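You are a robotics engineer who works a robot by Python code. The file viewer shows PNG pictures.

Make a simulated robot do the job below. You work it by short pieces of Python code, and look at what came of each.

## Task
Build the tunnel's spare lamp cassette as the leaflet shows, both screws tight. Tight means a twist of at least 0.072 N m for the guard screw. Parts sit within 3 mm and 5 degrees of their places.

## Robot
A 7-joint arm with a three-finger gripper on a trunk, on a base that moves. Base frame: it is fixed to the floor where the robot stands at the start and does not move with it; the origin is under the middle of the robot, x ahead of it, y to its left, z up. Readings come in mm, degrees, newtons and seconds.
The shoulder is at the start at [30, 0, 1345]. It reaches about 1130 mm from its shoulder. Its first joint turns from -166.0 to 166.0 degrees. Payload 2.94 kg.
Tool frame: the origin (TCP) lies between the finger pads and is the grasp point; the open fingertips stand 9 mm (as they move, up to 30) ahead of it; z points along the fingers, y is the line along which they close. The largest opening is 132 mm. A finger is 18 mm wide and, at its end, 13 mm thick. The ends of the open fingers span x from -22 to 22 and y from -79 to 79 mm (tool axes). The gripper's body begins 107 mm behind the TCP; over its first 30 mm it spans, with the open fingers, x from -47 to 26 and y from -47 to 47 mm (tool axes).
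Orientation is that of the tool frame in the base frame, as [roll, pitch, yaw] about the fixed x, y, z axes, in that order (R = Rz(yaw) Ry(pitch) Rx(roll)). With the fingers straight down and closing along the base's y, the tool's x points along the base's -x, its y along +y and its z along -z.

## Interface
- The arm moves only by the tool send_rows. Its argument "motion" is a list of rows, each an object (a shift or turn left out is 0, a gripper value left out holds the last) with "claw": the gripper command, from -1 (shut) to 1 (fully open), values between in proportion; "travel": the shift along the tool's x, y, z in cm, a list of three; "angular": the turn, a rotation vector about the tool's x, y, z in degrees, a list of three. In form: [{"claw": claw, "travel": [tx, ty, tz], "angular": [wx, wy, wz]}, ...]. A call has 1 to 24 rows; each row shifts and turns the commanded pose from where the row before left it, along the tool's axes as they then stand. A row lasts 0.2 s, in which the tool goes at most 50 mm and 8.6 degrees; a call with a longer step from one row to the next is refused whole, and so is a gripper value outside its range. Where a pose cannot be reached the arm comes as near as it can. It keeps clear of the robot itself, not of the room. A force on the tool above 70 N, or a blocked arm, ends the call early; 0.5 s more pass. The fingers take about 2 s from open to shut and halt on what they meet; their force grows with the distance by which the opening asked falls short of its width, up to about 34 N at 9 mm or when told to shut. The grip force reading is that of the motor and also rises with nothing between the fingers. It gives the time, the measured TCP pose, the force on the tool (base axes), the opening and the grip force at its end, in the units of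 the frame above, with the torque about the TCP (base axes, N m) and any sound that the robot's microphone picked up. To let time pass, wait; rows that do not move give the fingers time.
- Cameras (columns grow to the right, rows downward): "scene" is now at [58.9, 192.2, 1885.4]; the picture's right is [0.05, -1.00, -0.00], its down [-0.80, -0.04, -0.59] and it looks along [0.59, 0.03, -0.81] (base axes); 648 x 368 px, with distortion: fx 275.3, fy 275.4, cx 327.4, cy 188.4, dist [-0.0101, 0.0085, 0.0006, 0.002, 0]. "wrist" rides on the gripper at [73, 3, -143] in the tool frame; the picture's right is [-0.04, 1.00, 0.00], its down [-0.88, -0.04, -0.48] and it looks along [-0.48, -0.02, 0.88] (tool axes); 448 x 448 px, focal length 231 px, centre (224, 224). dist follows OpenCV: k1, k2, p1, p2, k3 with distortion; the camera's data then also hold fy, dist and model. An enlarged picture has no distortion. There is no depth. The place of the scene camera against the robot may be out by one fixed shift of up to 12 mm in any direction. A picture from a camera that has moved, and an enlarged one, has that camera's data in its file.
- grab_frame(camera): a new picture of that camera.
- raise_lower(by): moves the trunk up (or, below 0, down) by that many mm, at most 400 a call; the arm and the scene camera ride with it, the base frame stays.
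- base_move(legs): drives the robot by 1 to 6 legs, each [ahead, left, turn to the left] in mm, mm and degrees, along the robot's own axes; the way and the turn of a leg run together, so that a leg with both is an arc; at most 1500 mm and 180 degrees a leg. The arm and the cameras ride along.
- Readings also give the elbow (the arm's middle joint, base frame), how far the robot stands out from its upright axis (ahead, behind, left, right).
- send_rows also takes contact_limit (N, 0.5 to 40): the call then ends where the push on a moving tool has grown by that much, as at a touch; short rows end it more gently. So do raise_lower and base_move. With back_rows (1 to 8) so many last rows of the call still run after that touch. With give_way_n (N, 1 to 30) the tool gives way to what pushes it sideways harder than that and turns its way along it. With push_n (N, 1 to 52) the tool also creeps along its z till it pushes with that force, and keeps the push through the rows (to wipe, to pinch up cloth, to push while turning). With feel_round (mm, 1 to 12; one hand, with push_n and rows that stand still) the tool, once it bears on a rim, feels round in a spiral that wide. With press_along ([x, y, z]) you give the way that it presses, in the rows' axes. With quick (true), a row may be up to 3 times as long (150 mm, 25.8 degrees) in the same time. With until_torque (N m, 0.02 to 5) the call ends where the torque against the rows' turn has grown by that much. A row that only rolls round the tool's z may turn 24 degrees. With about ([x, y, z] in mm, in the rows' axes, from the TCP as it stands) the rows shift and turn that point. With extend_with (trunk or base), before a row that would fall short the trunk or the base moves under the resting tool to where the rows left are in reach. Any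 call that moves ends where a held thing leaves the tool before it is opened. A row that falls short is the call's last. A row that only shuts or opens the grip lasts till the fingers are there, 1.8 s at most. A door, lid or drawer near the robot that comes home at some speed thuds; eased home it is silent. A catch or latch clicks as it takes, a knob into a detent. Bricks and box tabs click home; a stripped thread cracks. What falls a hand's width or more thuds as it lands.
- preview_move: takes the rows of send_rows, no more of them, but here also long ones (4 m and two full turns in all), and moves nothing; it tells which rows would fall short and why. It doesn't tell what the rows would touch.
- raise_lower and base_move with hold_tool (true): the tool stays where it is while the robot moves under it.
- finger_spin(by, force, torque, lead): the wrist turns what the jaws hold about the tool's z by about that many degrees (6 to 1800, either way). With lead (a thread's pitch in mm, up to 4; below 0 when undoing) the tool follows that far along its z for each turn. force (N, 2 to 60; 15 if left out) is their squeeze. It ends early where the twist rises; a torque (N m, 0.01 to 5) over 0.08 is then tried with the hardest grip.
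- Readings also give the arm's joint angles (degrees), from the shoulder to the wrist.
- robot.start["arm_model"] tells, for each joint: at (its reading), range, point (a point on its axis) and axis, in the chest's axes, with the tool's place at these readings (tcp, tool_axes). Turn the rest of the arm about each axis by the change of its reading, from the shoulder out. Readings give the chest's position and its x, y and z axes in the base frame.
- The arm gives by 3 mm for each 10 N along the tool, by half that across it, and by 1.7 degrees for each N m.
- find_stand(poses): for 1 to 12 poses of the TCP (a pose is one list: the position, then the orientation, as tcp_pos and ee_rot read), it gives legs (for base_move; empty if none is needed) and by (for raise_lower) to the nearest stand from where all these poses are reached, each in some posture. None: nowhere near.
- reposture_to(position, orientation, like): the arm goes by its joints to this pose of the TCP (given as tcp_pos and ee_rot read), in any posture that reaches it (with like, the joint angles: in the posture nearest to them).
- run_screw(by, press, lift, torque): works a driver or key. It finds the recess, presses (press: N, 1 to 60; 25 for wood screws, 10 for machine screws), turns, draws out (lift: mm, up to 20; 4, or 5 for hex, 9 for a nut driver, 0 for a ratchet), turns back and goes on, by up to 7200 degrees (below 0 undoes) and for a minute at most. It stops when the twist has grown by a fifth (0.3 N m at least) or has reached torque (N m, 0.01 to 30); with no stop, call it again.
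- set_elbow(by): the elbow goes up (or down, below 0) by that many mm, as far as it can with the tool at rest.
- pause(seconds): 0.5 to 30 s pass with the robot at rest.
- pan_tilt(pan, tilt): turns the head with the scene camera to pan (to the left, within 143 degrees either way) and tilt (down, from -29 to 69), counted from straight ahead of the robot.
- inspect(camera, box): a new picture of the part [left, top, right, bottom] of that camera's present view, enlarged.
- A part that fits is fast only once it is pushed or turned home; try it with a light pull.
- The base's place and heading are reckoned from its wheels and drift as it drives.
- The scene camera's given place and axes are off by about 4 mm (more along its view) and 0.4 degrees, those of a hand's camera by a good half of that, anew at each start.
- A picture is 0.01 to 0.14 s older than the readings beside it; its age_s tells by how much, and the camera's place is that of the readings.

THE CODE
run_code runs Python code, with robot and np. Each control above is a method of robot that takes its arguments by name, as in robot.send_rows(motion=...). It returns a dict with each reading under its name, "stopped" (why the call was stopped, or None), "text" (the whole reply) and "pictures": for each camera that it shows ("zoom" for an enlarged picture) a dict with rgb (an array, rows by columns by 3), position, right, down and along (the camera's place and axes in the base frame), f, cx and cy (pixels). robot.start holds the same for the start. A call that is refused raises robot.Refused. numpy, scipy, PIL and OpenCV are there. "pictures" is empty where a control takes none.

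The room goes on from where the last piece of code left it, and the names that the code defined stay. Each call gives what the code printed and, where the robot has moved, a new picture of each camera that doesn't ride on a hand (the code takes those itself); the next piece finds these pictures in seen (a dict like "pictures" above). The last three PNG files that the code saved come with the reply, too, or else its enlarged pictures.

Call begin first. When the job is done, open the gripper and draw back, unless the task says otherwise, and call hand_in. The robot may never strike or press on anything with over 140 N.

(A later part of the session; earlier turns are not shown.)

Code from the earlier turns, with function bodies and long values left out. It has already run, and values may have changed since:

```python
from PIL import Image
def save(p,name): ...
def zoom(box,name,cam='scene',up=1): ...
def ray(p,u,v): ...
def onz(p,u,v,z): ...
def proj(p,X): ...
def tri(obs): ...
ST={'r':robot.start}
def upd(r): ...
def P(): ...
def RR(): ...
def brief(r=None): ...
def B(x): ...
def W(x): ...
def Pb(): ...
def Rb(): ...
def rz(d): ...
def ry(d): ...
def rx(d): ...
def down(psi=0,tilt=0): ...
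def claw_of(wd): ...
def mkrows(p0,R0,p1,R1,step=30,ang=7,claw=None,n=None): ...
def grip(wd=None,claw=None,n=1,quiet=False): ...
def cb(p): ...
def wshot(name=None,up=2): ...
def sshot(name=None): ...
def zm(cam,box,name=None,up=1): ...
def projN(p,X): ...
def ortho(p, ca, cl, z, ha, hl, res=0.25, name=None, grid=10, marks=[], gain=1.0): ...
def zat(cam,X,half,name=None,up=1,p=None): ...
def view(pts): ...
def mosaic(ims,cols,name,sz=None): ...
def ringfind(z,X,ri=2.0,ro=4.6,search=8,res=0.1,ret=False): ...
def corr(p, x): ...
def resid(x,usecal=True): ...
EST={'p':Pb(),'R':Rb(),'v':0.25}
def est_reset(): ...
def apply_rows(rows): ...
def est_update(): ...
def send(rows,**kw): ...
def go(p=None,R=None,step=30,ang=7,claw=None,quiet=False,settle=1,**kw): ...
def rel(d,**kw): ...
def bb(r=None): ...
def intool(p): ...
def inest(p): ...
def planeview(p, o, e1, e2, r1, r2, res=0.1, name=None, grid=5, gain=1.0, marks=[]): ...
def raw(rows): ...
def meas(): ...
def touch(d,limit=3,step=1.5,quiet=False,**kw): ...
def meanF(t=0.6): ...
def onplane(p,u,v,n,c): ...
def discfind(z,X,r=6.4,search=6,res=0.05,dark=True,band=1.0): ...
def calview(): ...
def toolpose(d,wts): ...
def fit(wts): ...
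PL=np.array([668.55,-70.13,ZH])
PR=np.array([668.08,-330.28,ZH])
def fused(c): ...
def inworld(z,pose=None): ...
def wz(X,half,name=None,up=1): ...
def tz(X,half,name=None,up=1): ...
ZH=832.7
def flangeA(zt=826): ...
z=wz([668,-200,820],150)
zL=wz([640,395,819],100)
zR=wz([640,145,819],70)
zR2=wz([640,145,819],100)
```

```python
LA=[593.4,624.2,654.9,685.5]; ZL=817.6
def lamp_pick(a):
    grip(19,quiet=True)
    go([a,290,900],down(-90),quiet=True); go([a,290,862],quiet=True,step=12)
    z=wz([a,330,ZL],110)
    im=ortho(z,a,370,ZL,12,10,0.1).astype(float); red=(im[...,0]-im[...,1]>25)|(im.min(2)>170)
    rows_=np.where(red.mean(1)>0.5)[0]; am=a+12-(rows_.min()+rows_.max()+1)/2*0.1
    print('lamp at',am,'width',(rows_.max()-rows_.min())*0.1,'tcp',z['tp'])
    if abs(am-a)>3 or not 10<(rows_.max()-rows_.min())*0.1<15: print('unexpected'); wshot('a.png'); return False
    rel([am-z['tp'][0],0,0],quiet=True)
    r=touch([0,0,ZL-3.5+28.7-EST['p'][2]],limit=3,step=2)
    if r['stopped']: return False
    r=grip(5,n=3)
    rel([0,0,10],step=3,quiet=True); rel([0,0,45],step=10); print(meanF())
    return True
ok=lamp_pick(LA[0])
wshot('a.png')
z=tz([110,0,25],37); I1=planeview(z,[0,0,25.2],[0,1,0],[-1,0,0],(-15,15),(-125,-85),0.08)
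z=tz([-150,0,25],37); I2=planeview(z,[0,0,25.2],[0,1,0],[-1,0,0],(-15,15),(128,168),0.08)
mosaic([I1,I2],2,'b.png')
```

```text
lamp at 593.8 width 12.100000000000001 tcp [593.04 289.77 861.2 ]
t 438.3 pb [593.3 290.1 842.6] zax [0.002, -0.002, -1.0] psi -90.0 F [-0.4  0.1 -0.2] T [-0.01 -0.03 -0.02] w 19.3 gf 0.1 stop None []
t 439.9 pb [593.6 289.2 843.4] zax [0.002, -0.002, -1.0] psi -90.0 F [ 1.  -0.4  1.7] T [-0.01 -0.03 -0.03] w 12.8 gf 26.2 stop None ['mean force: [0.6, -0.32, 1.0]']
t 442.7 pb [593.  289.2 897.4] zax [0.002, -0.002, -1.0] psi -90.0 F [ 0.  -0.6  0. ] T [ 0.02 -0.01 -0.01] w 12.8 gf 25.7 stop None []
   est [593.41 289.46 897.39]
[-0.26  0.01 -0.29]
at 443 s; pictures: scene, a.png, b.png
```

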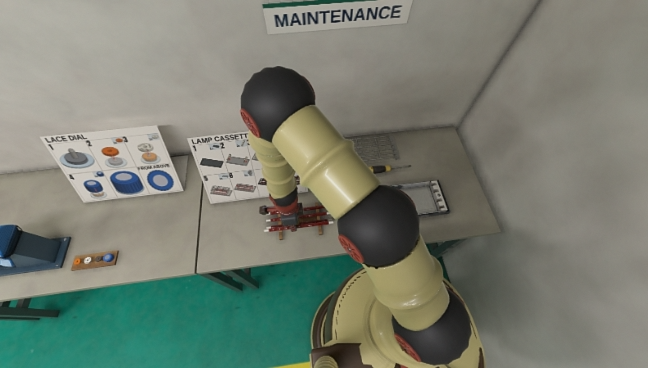

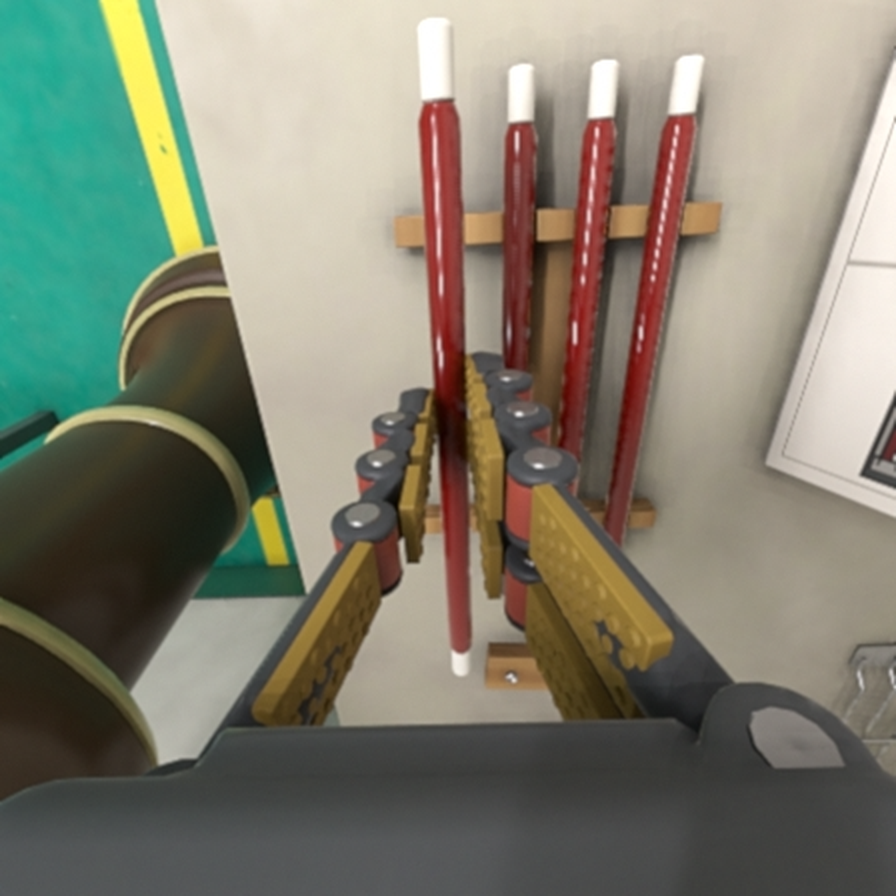

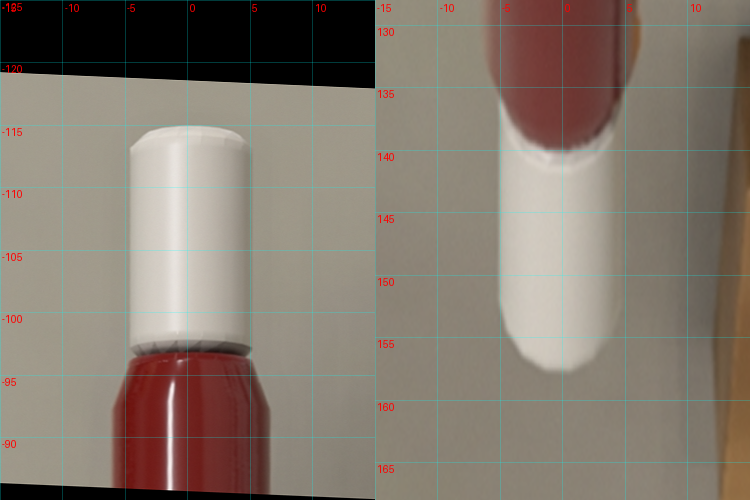

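```python
LC=np.array([-19.5,0.05,25.7]); TC=(PL+PR)/2
def lamp_hover(off,tilt,zc=840.5):
    R=rz(0.1)@ry(tilt)@down(-90); c=np.array([TC[0]+off,TC[1],zc])
    go([TC[0]+off,100,925],quiet=True,step=25)
    go(c+[0,0,45]-R@LC,R,step=25,ang=4,quiet=True)
    go(c-R@LC,R,step=8)
def lamp_look(off,name='a.png'):
    ims=[]
    for s,l in ((1,-68),(-1,-332)):
        z=wz([TC[0]+off,l,ZH],45)
        e=z['tp']+z['tR']@(LC+[s*133.6,0,0]); print('lamp end',e)
        ortho(z,TC[0]+off,l,ZH,22,22,0.08,'t.png',grid=5,marks=[e[:2]]); ims.append(Image.open('t.png').copy())
    import os; os.remove('t.png')
    mosaic(ims,2,name)
lamp_hover(-53.2,30,845); lamp_look(-53.2)
zat('scene',[668,-200,830],30,'c.png',1.6)
```

```text
t 450.8 pb [ 627.4 -180.9  866.8] zax [-0.499, 0.001, -0.867] psi -89.4 F [-0.1  0.  -0.3] T [ 0.03 -0.01  0.03] w 12.7 gf 25.7 stop None []
   est [ 627.63 -180.78  867.04]
lamp end [613.77 -66.59 844.74]
lamp end [ 615.5  -333.78  843.69]
at 451 s; pictures: scene, a.png, c.png
```

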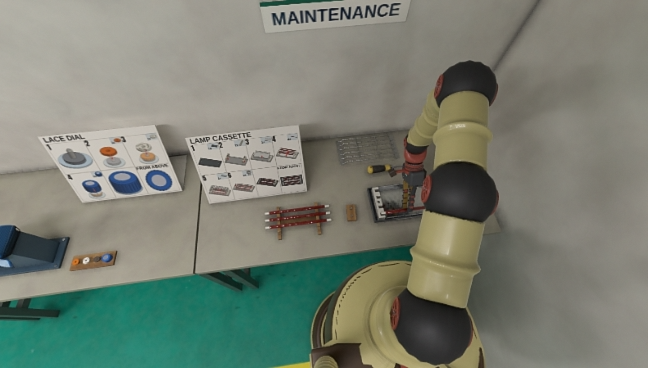

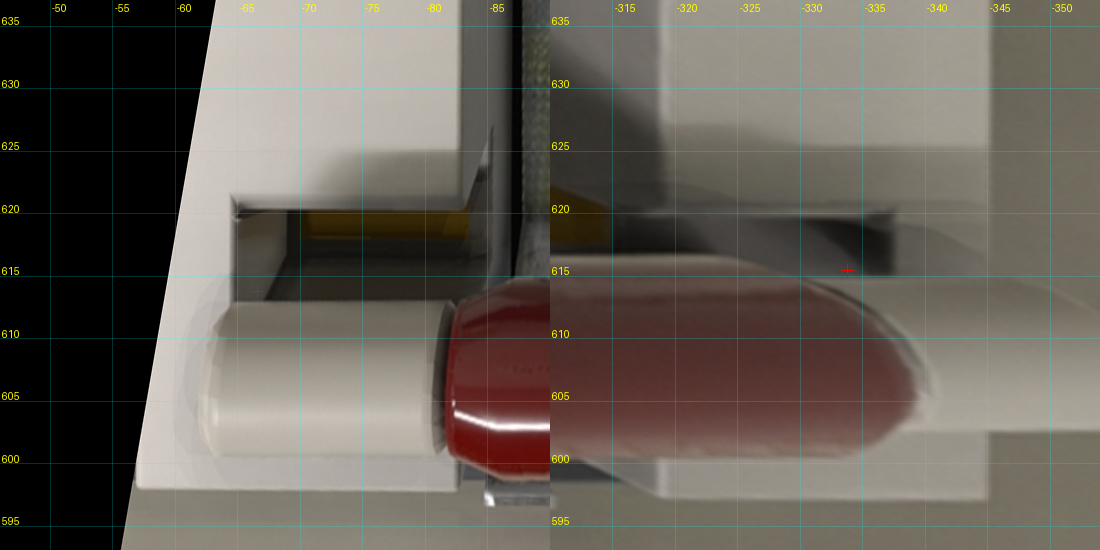

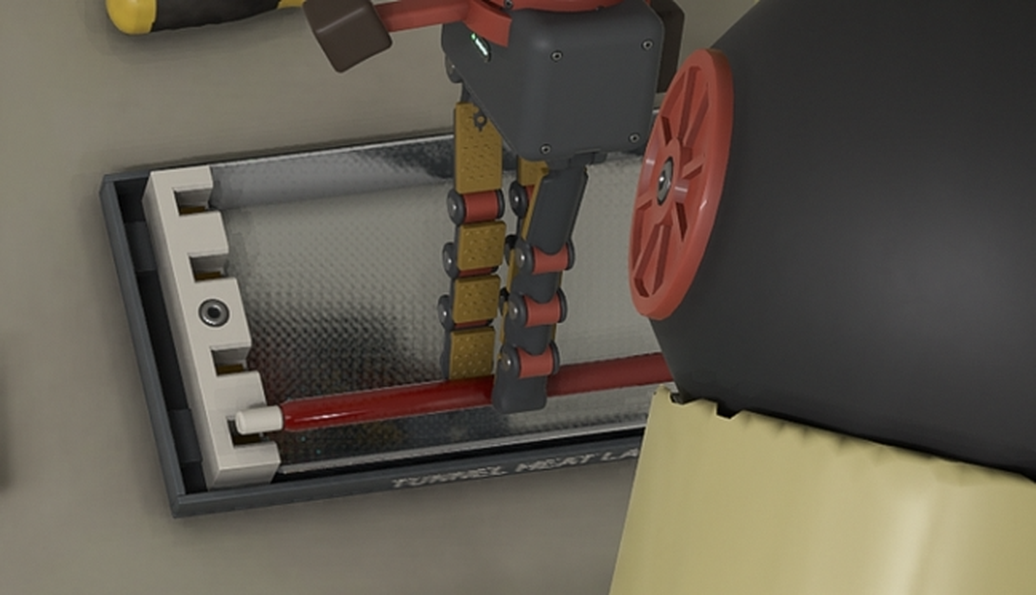

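```python
def adj(d=(0,0,0),yaw=0,pt=None,**kw):
    pt=LC if pt is None else pt
    c=EST['p']+EST['R']@pt+np.array(d,float); R=rz(yaw)@EST['R']
    return go(c-R@pt,R,**kw)
def lampc(): return Pb()+Rb()@LC
adj([-0.4,-0.2,-4],-0.5,step=2)
r=touch([0,0,-24],limit=2.5,step=1); print(meanF(),lampc())
lamp_look(-53.2)
zat('scene',[668,-200,830],30,'c.png',1.6)
```

```text
t 451.6 pb [ 628.1 -180.4  862.1] zax [-0.5, 0.005, -0.866] psi -89.9 F [-0.3 -0.   0.1] T [0.   0.   0.02] w 12.7 gf 25.8 stop None []
   est [ 627.66 -180.84  862.72]
t 456.0 pb [ 626.  -180.3  844.8] zax [-0.503, 0.001, -0.864] psi -90.4 F [ 0.5 -0.2 -0.3] T [ 0.02 -0.01  0.1 ] w 13.0 gf 25.5 stop stopped in row 19: the force on the tool changed by as much as was asked; the commanded pose now lies on the row's line, as far along as the tool got ["stopped in row 19: the force on the tool changed by as much as was asked; the commanded pose now lies on the row's line, as far along as the tool got"]
[ 1.14 -0.13 -0.48] [ 613.01 -199.72  822.6 ]
lamp end [614.19 -65.97 822.5 ]
lamp end [ 612.83 -333.17  823.04]
at 457 s; pictures: scene, a.png, c.png
```

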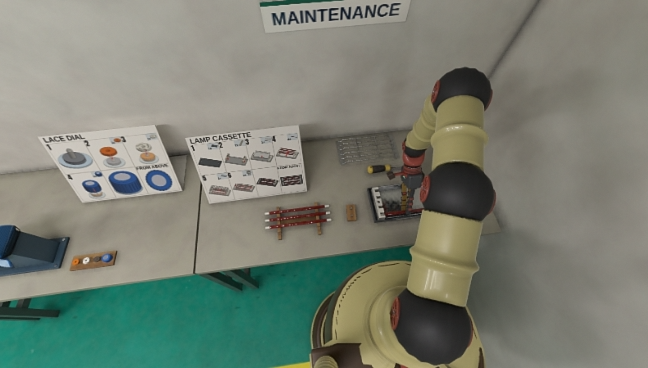

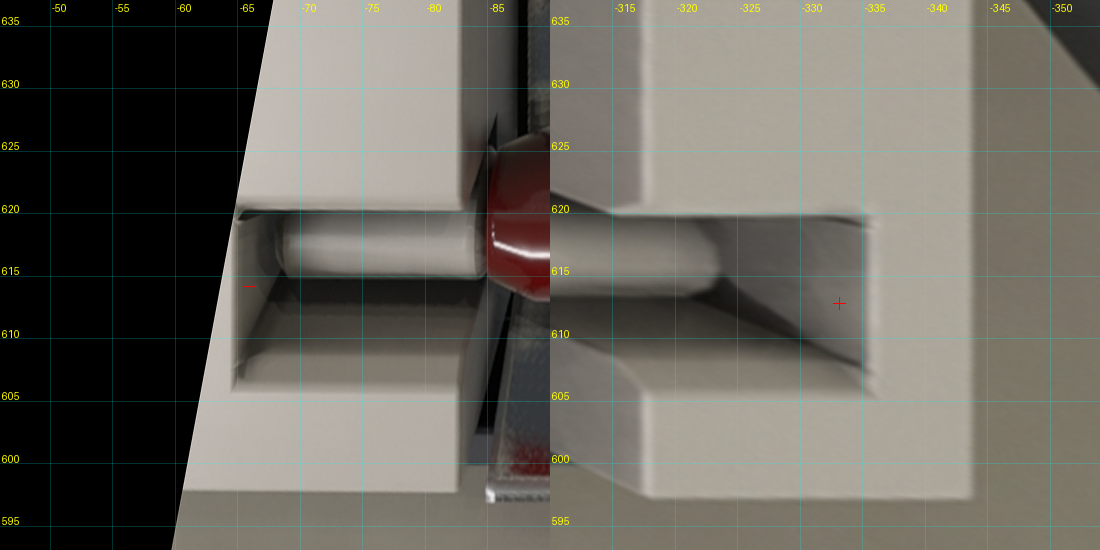

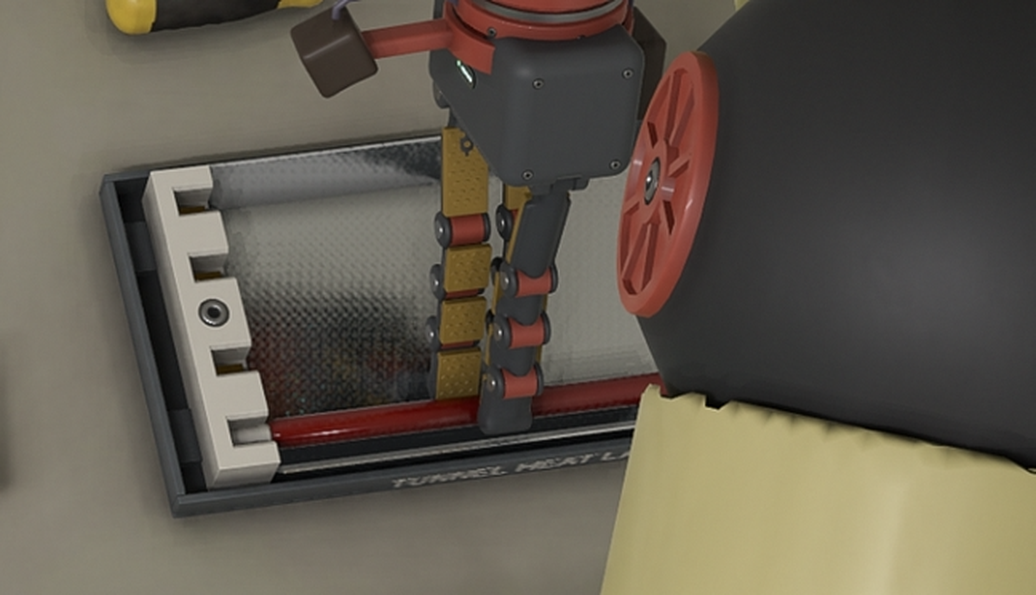

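```python
adj([0.9,0,0],0.25)
r=touch([0,0,-8],limit=2.5,step=0.7); print(meanF(),lampc(),B(ST['r']['wrist_torque']))
lamp_look(-53.2)
```

```text
t 457.0 pb [ 625.9 -179.9  845. ] zax [-0.505, 0.003, -0.863] psi -90.3 F [-0.5 -0.9  0.1] T [-0.02  0.01  0.  ] w 13.0 gf 25.9 stop None []
   est [ 626.38 -180.06  844.89]
t 458.2 pb [ 626.3 -180.2  844.6] zax [-0.505, 0.001, -0.863] psi -90.4 F [-0.6  0.1  0.2] T [-0.04 -0.02  0.02] w 13.0 gf 25.7 stop stopped in row 3: the force on the tool changed by as much as was asked; the commanded pose now lies on the row's line, as far along as the tool got ["stopped in row 3: the force on the tool changed by as much as was asked; the commanded pose now lies on the row's line, as far along as the tool got"]
[-0.28  0.15 -0.13] [ 613.26 -199.77  822.49] [-0.    0.02  0.01]
lamp end [614.47 -66.01 822.49]
lamp end [ 613.11 -333.21  822.79]
at 459 s; pictures: scene, a.png
```

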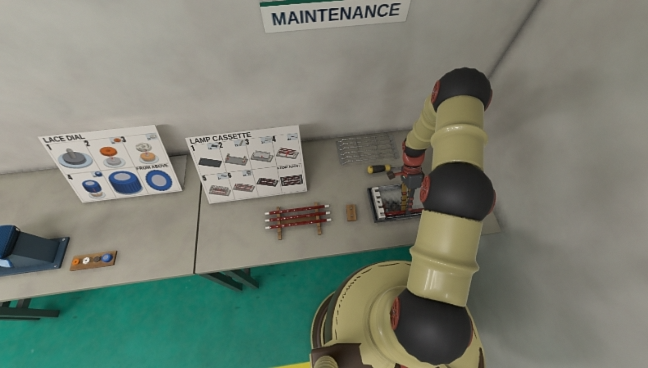

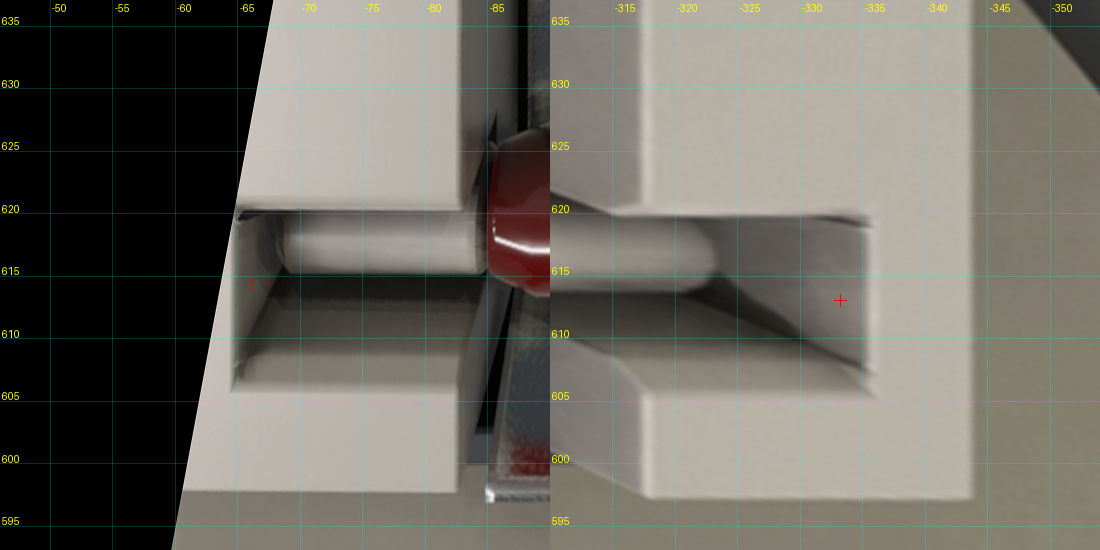

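```python
def lamp_release(wd=18):
    r=grip(wd,n=3)
    if r['gripper_width']<wd-1.5 or r['grasp_force']>1: print('not free'); return False
    zt2=EST['R'][:,2]
    r=touch(-zt2*14,limit=3,step=2)
    if r['stopped']: return False
    rel(-zt2*15+[0,0,20],step=8,quiet=True); rel([0,0,30],step=15)
    return True
lamp_release()
wshot('a.png')
zat('scene',[668,-200,830],30,'c.png',1.6)
```

```text
t 459.9 pb [ 626.5 -180.1  844.9] zax [-0.505, 0.003, -0.863] psi -90.3 F [ 0.2 -0.3 -0.6] T [0.01 0.02 0.01] w 17.8 gf 0.0 stop None ['mean force: [0.31, 0.08, -0.03]']
t 461.9 pb [ 636.  -180.5  857.1] zax [-0.505, 0.003, -0.863] psi -90.3 F [1.1 0.4 0.3] T [-0.03  0.02 -0.01] w 17.8 gf 0.1 stop None []
t 464.4 pb [ 642.9 -180.2  920. ] zax [-0.505, 0.003, -0.863] psi -90.3 F [-0.2 -0.1  0.6] T [0.03 0.03 0.04] w 17.8 gf 0.1 stop None []
   est [ 642.89 -180.04  920.02]
at 464 s; pictures: scene, a.png, c.png
```

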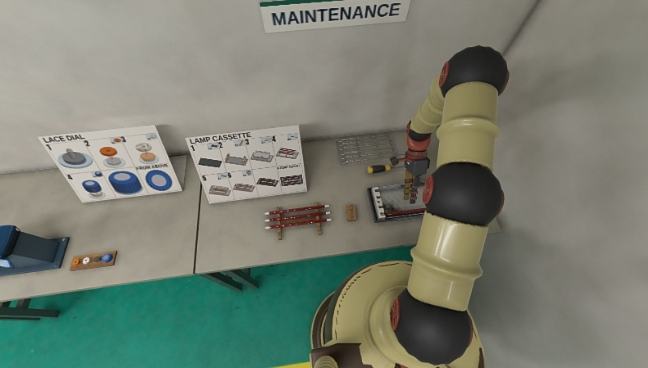

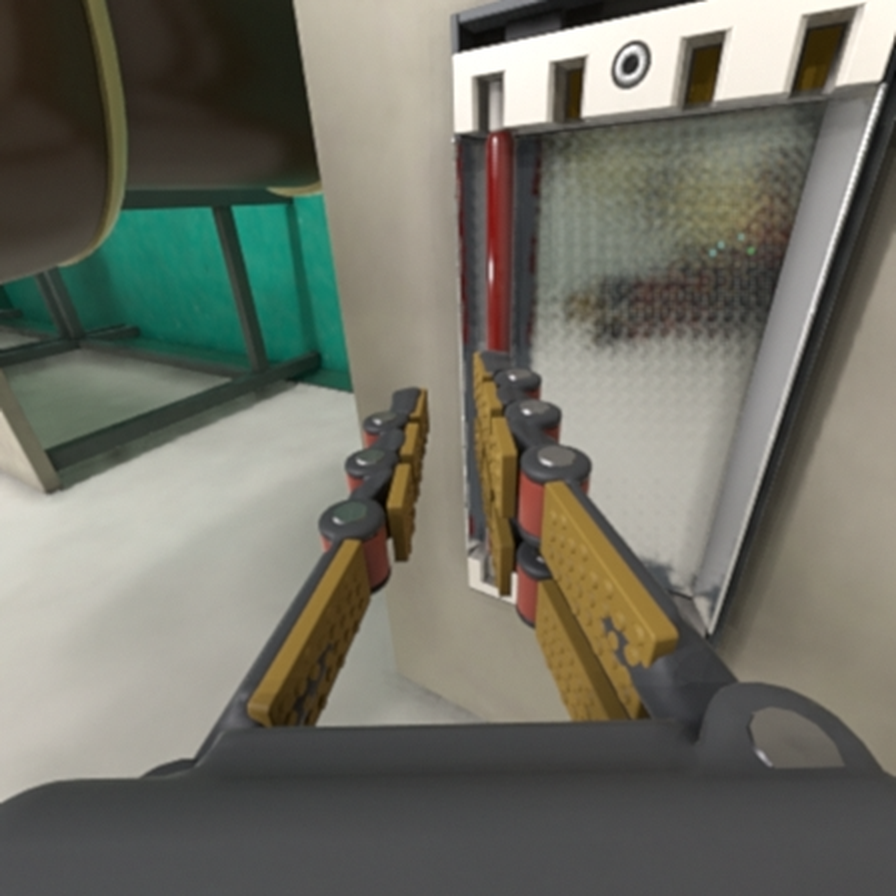

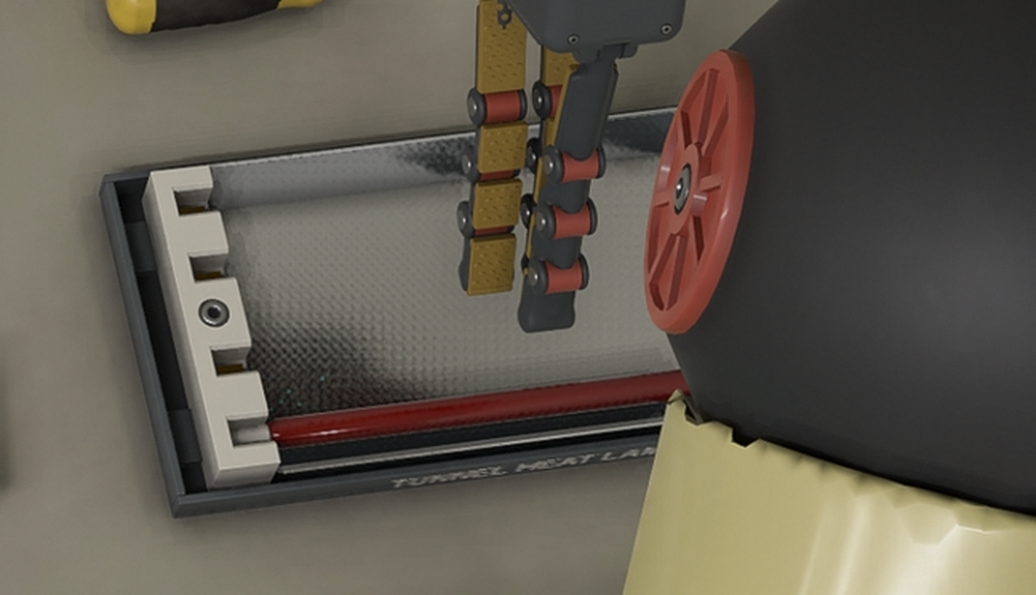

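```python
def lamp_inhand():
    global LC
    z=tz([105,0,25],37); I1=planeview(z,[0,0,25.5],[0,1,0],[-1,0,0],(-15,15),(-125,-85),0.08,grid=0)
    z=tz([-150,0,25],37); I2=planeview(z,[0,0,25.5],[0,1,0],[-1,0,0],(-15,15),(128,168),0.08,grid=0)
    I1=planeview(tz([105,0,25],37),[0,0,25.5],[0,1,0],[-1,0,0],(-15,15),(-125,-85),0.08); I2=planeview(z,[0,0,25.5],[0,1,0],[-1,0,0],(-15,15),(128,168),0.08)
    mosaic([I1,I2],2,'b.png')
go([640,50,940],down(-90),quiet=True,ang=5)
ok=lamp_pick(LA[1])
if ok:
    lamp_hover(54.2,-30,845); lamp_inhand(); lamp_look(54.2)
```

```text
lamp at 624.1500000000001 width 12.200000000000001 tcp [623.45 290.24 861.28]
t 475.3 pb [624.5 289.8 843.5] zax [0.005, -0.002, -1.0] psi -90.1 F [ 0.5 -0.4  0.2] T [-0.04 -0.01  0.02] w 18.7 gf 0.1 stop None []
t 476.8 pb [624.  288.8 842.5] zax [0.005, -0.003, -1.0] psi -90.0 F [ 0.7 -0.5  0.6] T [ 0.03 -0.01 -0.01] w 12.5 gf 25.2 stop None ['mean force: [0.08, 0.17, -0.01]']
t 479.7 pb [624.7 289.8 897.6] zax [0.005, -0.003, -1.0] psi -90.0 F [-0.  -0.4 -0.4] T [ 0.05 -0.01 -0.04] w 12.5 gf 25.7 stop None []
   est [624.73 289.77 897.71]
[-0.11  0.03 -0.23]
t 488.2 pb [ 709.3 -180.   867.9] zax [0.5, 0.002, -0.866] psi -90.2 F [-0.3  0.1  0.4] T [-0.   -0.04  0.03] w 12.5 gf 25.5 stop None []
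   est [ 709.46 -180.39  867.56]
lamp end [722.23 -66.   845.99]
lamp end [ 721.84 -333.2   844.97]
at 488 s; pictures: scene, b.png, a.png
```

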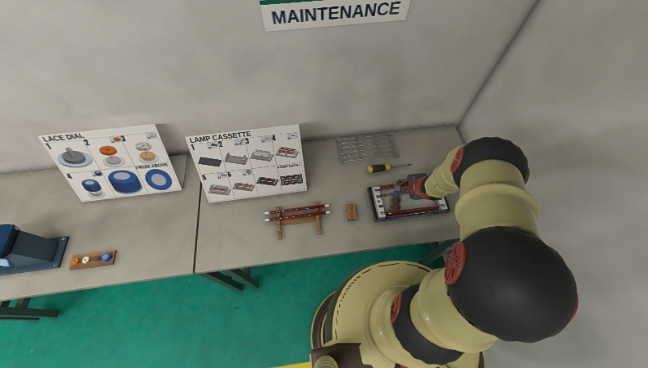

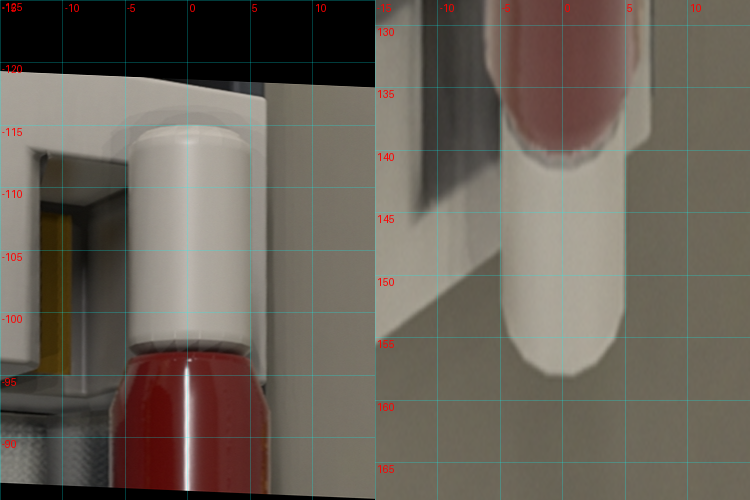

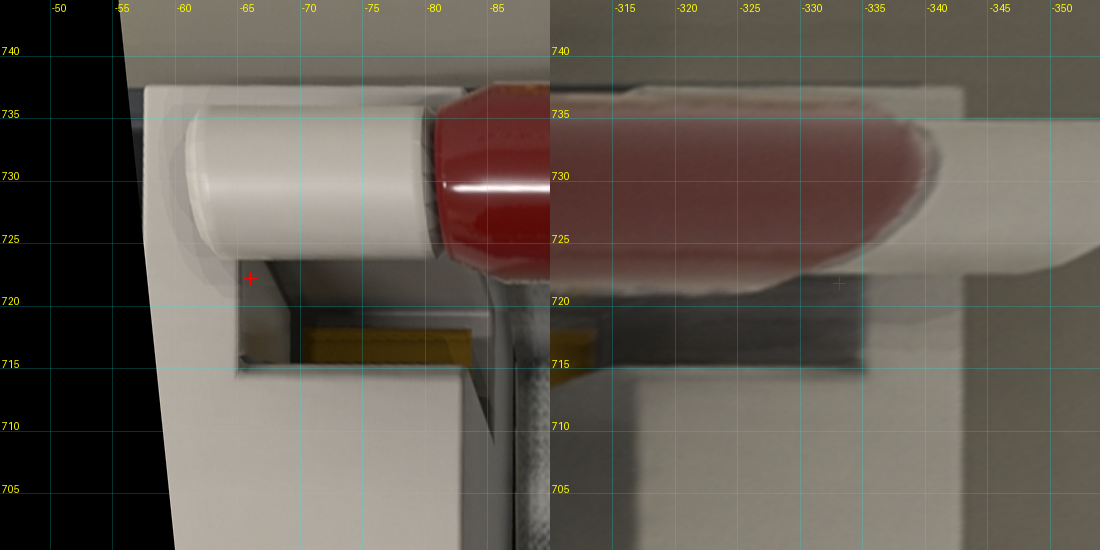

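```python
def lamp_down(off):
    for k in range(3):
        r=touch([0,0,818-(EST['p']+EST['R']@LC)[2]],limit=2.5,step=1.0 if k==0 else 0.6); f=meanF(); c=lampc(); print(f,c,B(ST['r']['wrist_torque']))
        if c[2]>826: return False
        if k>=1: break
    return c[2]<824
adj([-0.5,-0.4,-4],0,step=2)
ok=lamp_down(54.2)
lamp_look(54.2)
if ok: lamp_release()
zat('scene',[668,-200,830],30,'c.png',1.6)
```

```text
t 489.2 pb [ 709.7 -180.7  863.7] zax [0.5, 0.002, -0.866] psi -90.2 F [ 0.6  0.1 -0.2] T [-0.02 -0.   -0.03] w 12.5 gf 26.2 stop None []
   est [ 709.2  -180.75  863.61]
t 494.1 pb [ 709.7 -182.   847.3] zax [0.5, 0.002, -0.866] psi -90.2 F [-0.4 -0.1 -0.1] T [-0.03 -0.01  0.04] w 12.5 gf 26.1 stop stopped in row 22: the force on the tool changed by as much as was asked; the commanded pose now lies on the row's line, as far along as the tool got ["stopped in row 22: the force on the tool changed by as much as was asked; the commanded pose now lies on the row's line, as far along as the tool got"]
[-0.1  -0.09 -0.12] [ 722.46 -201.39  824.93] [-0.02 -0.01 -0.02]
t 496.0 pb [ 709.4 -181.3  844.2] zax [0.498, 0.001, -0.867] psi -90.2 F [0.4 0.5 0.1] T [-0.12 -0.02 -0.03] w 12.5 gf 26.2 stop stopped in row 4: the force on the tool changed by as much as was asked; the commanded pose now lies on the row's line, as far along as the tool got ["stopped in row 4: the force on the tool changed by as much as was asked; the commanded pose now lies on the row's line, as far along as the tool got"]
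[-0.31  0.2   0.69] [ 722.09 -200.73  821.98] [-0.14 -0.    0.03]
lamp end [722.01 -67.24 822.27]
lamp end [ 721.52 -334.44  821.63]
t 498.2 pb [ 709.2 -181.7  843.9] zax [0.498, 0.003, -0.867] psi -90.1 F [0.2 0.6 0.2] T [-0.04 -0.05  0.04] w 17.9 gf 0.1 stop None ['mean force: [-0.01, 0.2, 0.21]']
t 500.1 pb [ 701.9 -181.8  858.2] zax [0.498, 0.003, -0.867] psi -90.1 F [ 0.  -1.3 -0.3] T [-0.02 -0.03  0.  ] w 17.9 gf 0.1 stop None []
t 502.8 pb [ 694.4 -181.1  919.6] zax [0.498, 0.002, -0.867] psi -90.1 F [-0.5 -0.7 -0.2] T [-0.01  0.   -0.02] w 17.9 gf 0.1 stop None []
   est [ 694.58 -181.67  919.84]
at 503 s; pictures: scene, a.png, c.png
```

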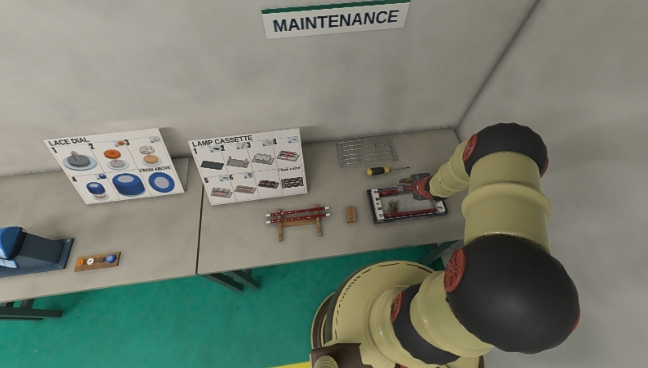

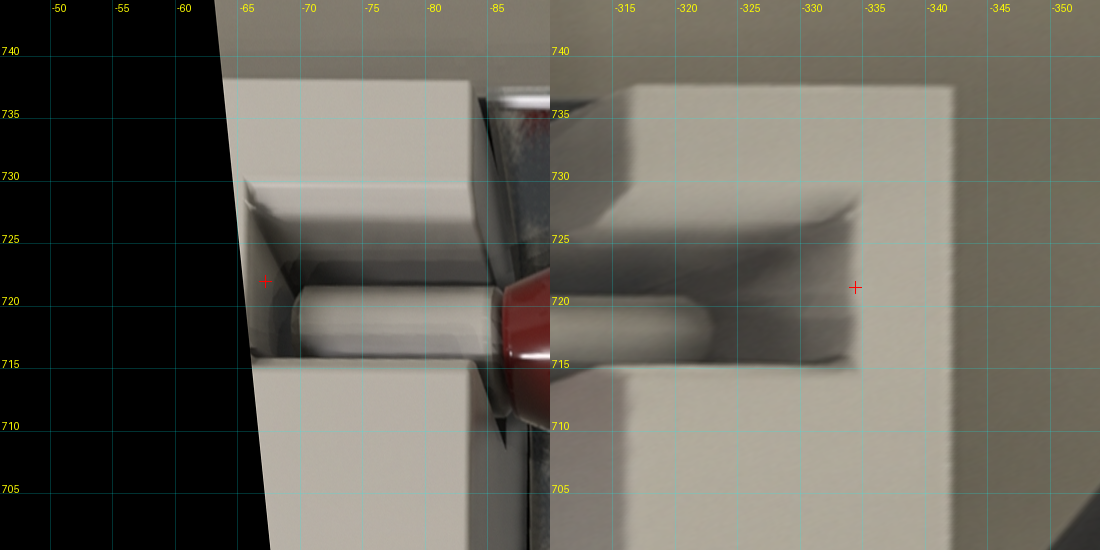

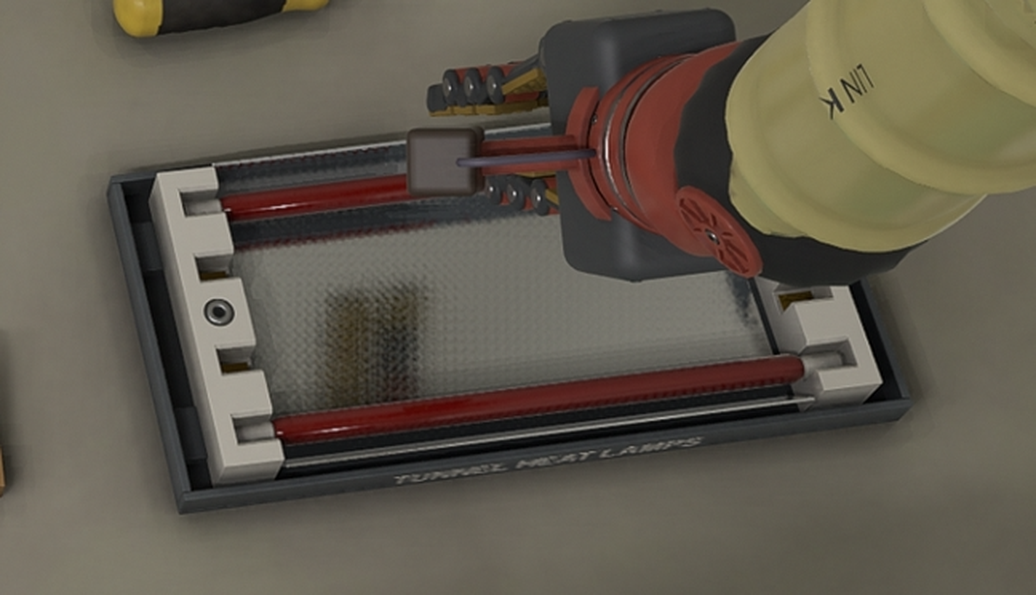

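```python
go([660,50,940],down(-90),quiet=True,ang=5)
ok=lamp_pick(LA[2])
if ok:
    lamp_hover(-22.3,0,845); lamp_inhand(); lamp_look(-22.3)
```

```text
est jump [  4.2 -22.3  -0.3]
est jump [   2.67 -117.57   14.7 ]
lamp at 654.25 width 12.4 tcp [652.85 289.72 861.66]
t 515.8 pb [654.4 289.2 842.5] zax [0.035, -0.007, -0.999] psi -90.1 F [-0.6 -0.7 -0.8] T [-0.01 -0.02 -0.02] w 19.1 gf 0.1 stop None []
t 518.0 pb [655.7 290.  843.9] zax [0.038, -0.007, -0.999] psi -90.1 F [-0.1  0.8  0.5] T [-0.03  0.03  0.01] w 12.9 gf 26.1 stop None ['mean force: [0.07, -0.08, -0.04]']
est jump [-0.64 -0.48 -9.72]
t 521.0 pb [654.3 289.1 887.9] zax [0.038, -0.012, -0.999] psi -90.1 F [ 0.1 -0.4 -0.7] T [-0.01  0.    0.04] w 12.9 gf 26.2 stop None ['out of reach, approached as far as the arm can: row 5 (row 5: joint 5 at its end (1 is at the shoulder); short by 9.0 mm and 0.0 degrees)']
   est [654.27 289.13 887.9 ]
[ 0.02  0.22 -0.24]
t 531.5 pb [ 647.6 -178.5  872.1] zax [0.0, -0.002, -1.0] psi -89.9 F [ 0.7  0.2 -0.6] T [-0.01  0.02  0.01] w 12.9 gf 25.9 stop None []
   est [ 646.74 -179.65  871.38]
lamp end [647.05 -65.15 846.01]
lamp end [ 647.4  -332.35  846.31]
at 532 s; pictures: scene, b.png, a.png
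```

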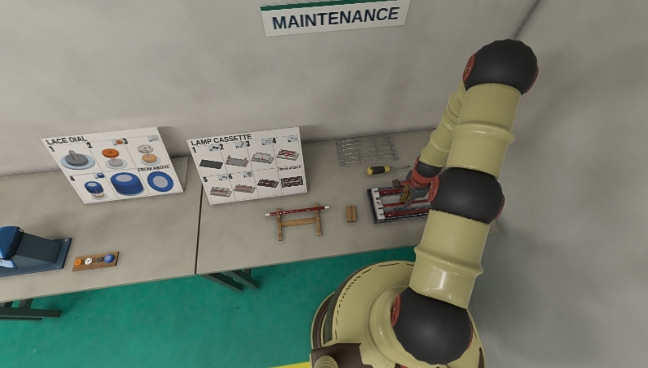

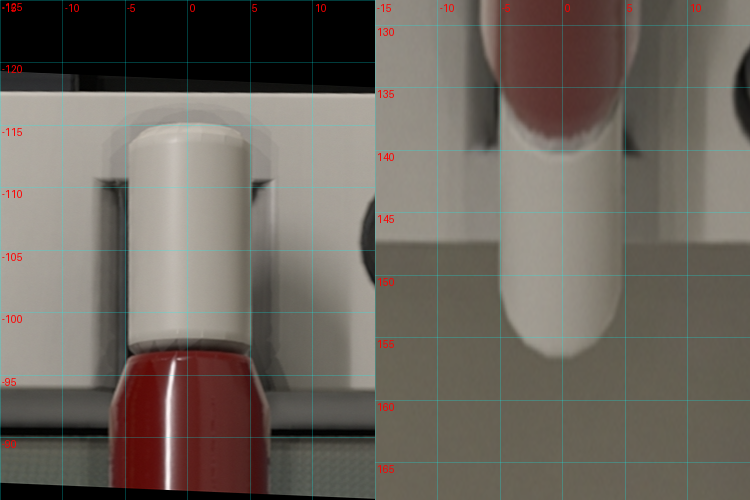

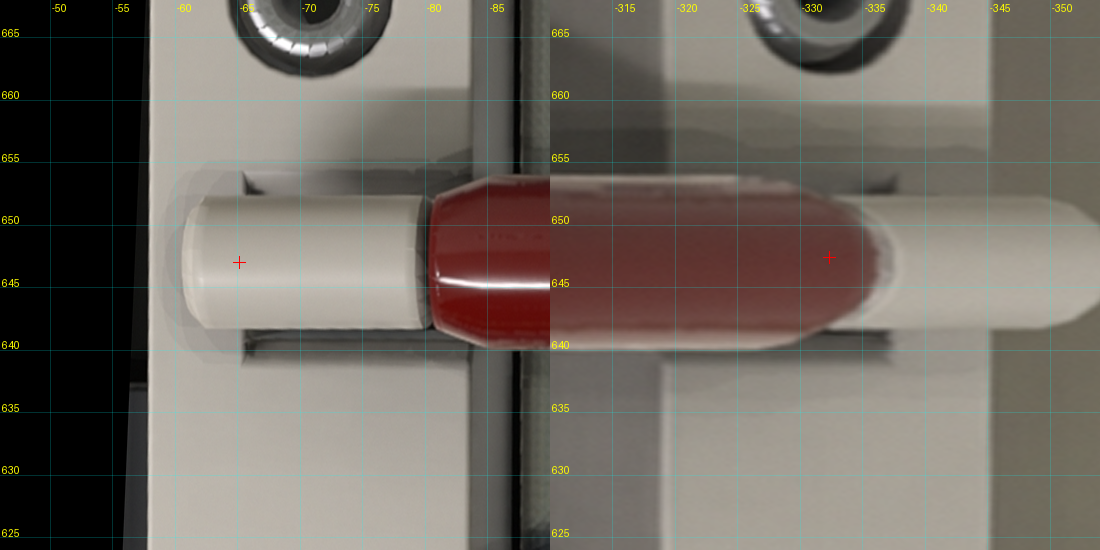

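```python
class Short(Exception): pass
def send(rows,**kw):
    r=None; moved=any(np.any(np.abs(row.get('travel',[0]))>0) or np.any(np.abs(row.get('angular',[0]))>0) for row in rows)
    for i in range(0,len(rows),24):
        r=upd(robot.send_rows(motion=rows[i:i+24],**kw))
        if 'out of reach' in r['text']:
            est_reset(); bb(r); print(r['joint angles']); raise Short(r['text'][:200])
        if r['stopped'] or any(k in kw for k in ('push_n','give_way_n','about')):
            est_reset()
            if r['stopped']: return r
        else: apply_rows(rows[i:i+24])
    if moved: est_update()
    return r
print(ST['r']['joint angles'])
adj([-0.5,-1.7,-4],0,step=2)
lamp_look(-22.3,'b.png')
ok=lamp_down(-22.3)
lamp_look(-22.3)
if ok: lamp_release()
zat('scene',[668,-200,830],30,'c.png',1.6)
print(ST['r']['joint angles'])
```

```text
[25.7, 64.4, -9.9, 121.1, 1.6, 4.2, 62.8]
t 532.5 pb [ 646.3 -181.9  868.3] zax [-0.0, -0.0, -1.0] psi -89.9 F [ 0.  -0.2 -0.4] T [0.01 0.02 0.01] w 12.9 gf 26.3 stop None []
   est [ 646.25 -181.54  867.69]
lamp end [645.83 -67.08 842.06]
lamp end [ 646.19 -334.28  841.95]
t 537.3 pb [ 647.5 -180.6  850. ] zax [0.002, -0.003, -1.0] psi -89.9 F [0.6 1.  0. ] T [ 0.01 -0.01  0.02] w 12.9 gf 25.9 stop stopped in row 21: the force on the tool changed by as much as was asked; the commanded pose now lies on the row's line, as far along as the tool got ["stopped in row 21: the force on the tool changed by as much as was asked; the commanded pose now lies on the row's line, as far along as the tool got"]
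[-0.04 -0.2  -0.52] [ 647.58 -200.2   824.47] [ 0.02 -0.02  0.03]
t 539.3 pb [ 647.2 -180.   849.6] zax [0.002, -0.005, -1.0] psi -90.2 F [ 0.7 -0.8  0. ] T [-0.08 -0.01  0.01] w 12.9 gf 26.4 stop stopped in row 4: the force on the tool changed by as much as was asked; the commanded pose now lies on the row's line, as far along as the tool got ["stopped in row 4: the force on the tool changed by as much as was asked; the commanded pose now lies on the row's line, as far along as the tool got"]
[-0.3  -0.19  0.09] [ 647.18 -199.57  824.07] [-0.04  0.   -0.04]
lamp end [647.63 -66.14 823.17]
lamp end [ 646.82 -333.33  824.29]
[25.8, 66.8, -8.9, 119.0, -2.3, 2.6, 66.7]
at 540 s; pictures: scene, b.png, a.png, c.png
```

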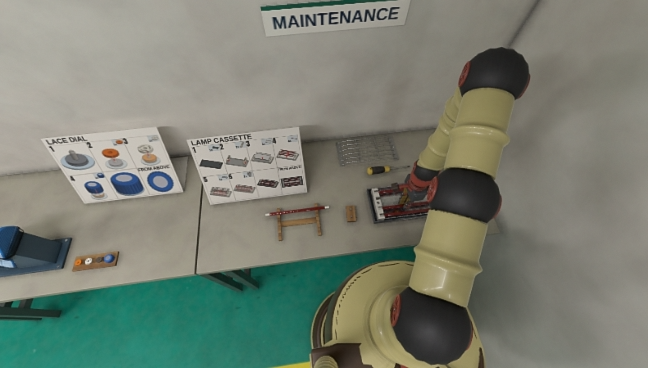

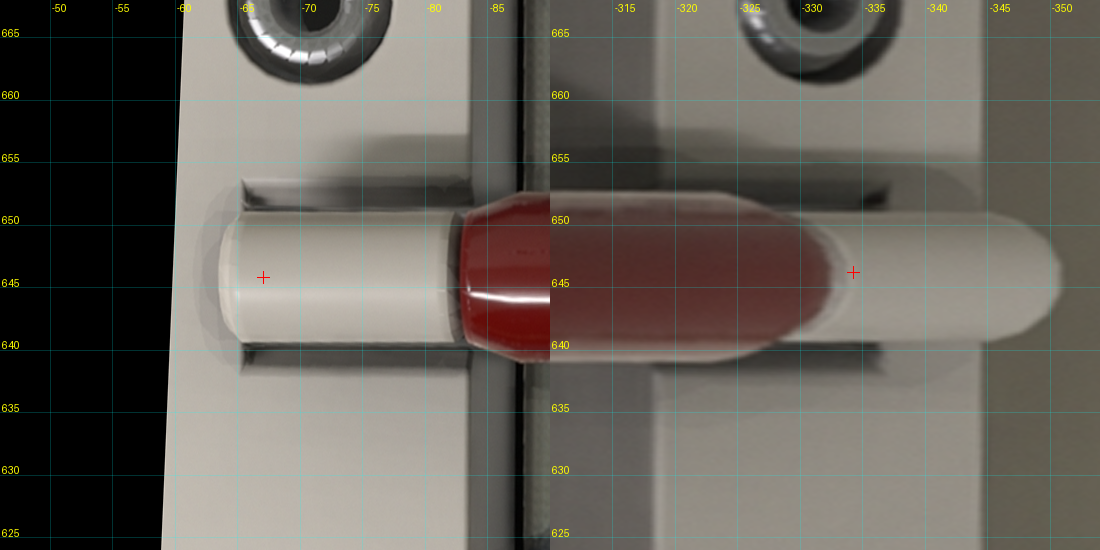

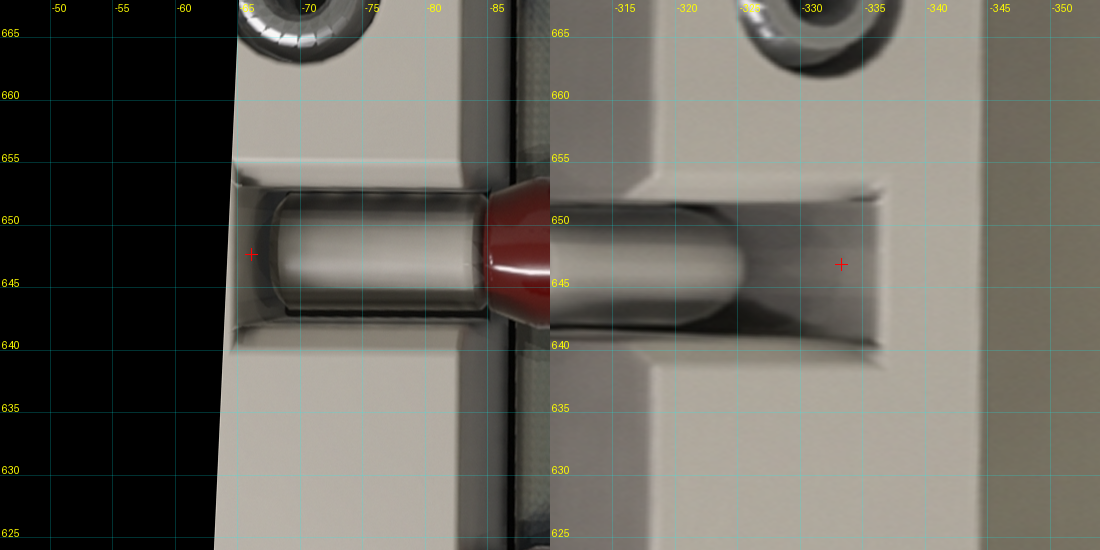

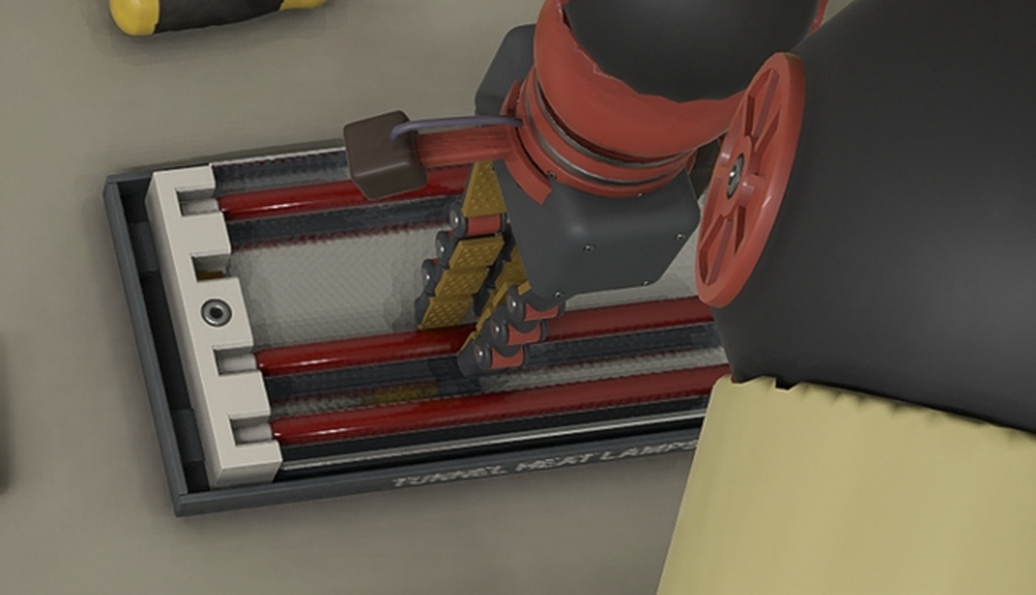

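```python
lamp_release()
go([690,-150,980],down(-90))
r=upd(robot.raise_lower(by=-170,hold_tool=True)); print(r['text']); est_reset(); bb()
```

```text
t 541.0 pb [ 647.2 -181.7  848.1] zax [-0.0, -0.003, -1.0] psi -90.2 F [-0.9 -0.8 -0.3] T [-0.01 -0.01  0.02] w 17.4 gf 0.0 stop None ['mean force: [0.16, 0.33, 0.19]']
t 542.9 pb [ 647.  -181.4  860.9] zax [-0.0, -0.003, -1.0] psi -90.2 F [ 0.  -0.3  0.6] T [-0.03  0.01  0.  ] w 17.4 gf 0.0 stop None []
t 545.5 pb [ 646.2 -180.4  927.1] zax [-0.0, -0.003, -1.0] psi -90.2 F [-0.4  0.  -0.5] T [ 0.02 -0.04  0.  ] w 17.4 gf 0.1 stop None []
   est [ 646.61 -180.77  927.38]
t 546.7 pb [ 689.7 -150.8  980.3] zax [0.002, 0.004, -1.0] psi -89.6 F [-0.2  0.2  0. ] T [0.03 0.   0.01] w 17.4 gf 0.2 stop None []
   est [ 689.85 -150.36  980.13]
t: 549.8
tcp_pos: [702.7, 53.7, 982.5]
ee_rot: [179.8, -0.2, 106.9]
force: [-0.5, 0.9, -0.2]
wrist_torque: [0.01, -0.04, 0.0]
gripper_width: 17.4
grasp_force: 0.0
joint angles: [20.9, 35.4, -18.1, 127.1, 0.5, 35.3, 68.3]
elbow: [424.3, 72.3, 1564.3]
trunk travel left (down, up): [-245.0, 295.0]
robot x, y, heading: [156.7, 78.2, 16.5]
stands out: [576.0, 297.0, 272.0, 270.0]
chest position: [166.3, 81.2, 1179.3]
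chest axes: [[0.9577, 0.2876, -0.0044], [-0.2876, 0.9578, 0.0006], [0.0044, 0.0007, 1.0]]
head pan, tilt: [-8.0, 62.0]
t 549.8 pb [ 688.8 -149.3  982.5] zax [0.003, 0.004, -1.0] psi -89.7 F [-0.2  1.  -0.2] T [-0.   -0.04  0.  ] w 17.4 gf 0.0 stop None []
at 550 s; pictures: scene
```

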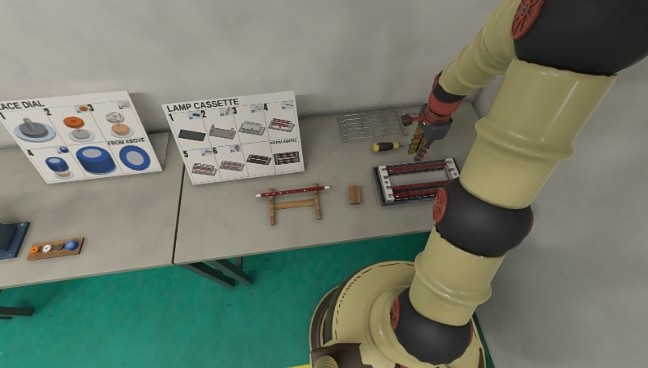

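```python
go([660,50,940],down(-90),quiet=True,ang=5)
ok=lamp_pick(LA[3])
if ok:
    go([660,270,915],quiet=True)
    lamp_hover(22.3,0,843); lamp_inhand(); lamp_look(22.3)
print(ST['r']['joint angles'])
```

```text
lamp at 684.65 width 12.4 tcp [684.85 289.4  860.99]
t 559.9 pb [686.4 289.7 843.6] zax [0.003, -0.003, -1.0] psi -90.1 F [ 0.   0.5 -1.3] T [-0.03 -0.01 -0.01] w 19.3 gf 0.0 stop None []
t 561.7 pb [685.8 289.1 844.3] zax [0.002, -0.003, -1.0] psi -90.1 F [0.6 0.1 0. ] T [0.01 0.01 0.  ] w 12.9 gf 23.9 stop None ['mean force: [0.07, -0.16, -0.19]']
t 564.5 pb [686.5 289.9 896.9] zax [0.002, -0.005, -1.0] psi -90.1 F [ 0.4  0.6 -0.3] T [ 0.01  0.05 -0.06] w 12.9 gf 24.5 stop None []
   est [686.   289.68 897.92]
[-0.22 -0.17 -0.4 ]
t 573.9 pb [ 690.1 -182.5  870.3] zax [-0.002, -0.002, -1.0] psi -90.1 F [-0.3  1.  -0.4] T [ 0.03 -0.01 -0.01] w 12.4 gf 24.0 stop None []
   est [ 690.34 -181.56  869.48]
lamp end [689.73 -68.15 843.7 ]
lamp end [ 689.46 -335.35  844.06]
[24.0, 39.2, 0.4, 116.4, -0.1, 23.8, 66.3]
at 574 s; pictures: scene, b.png, a.png
```

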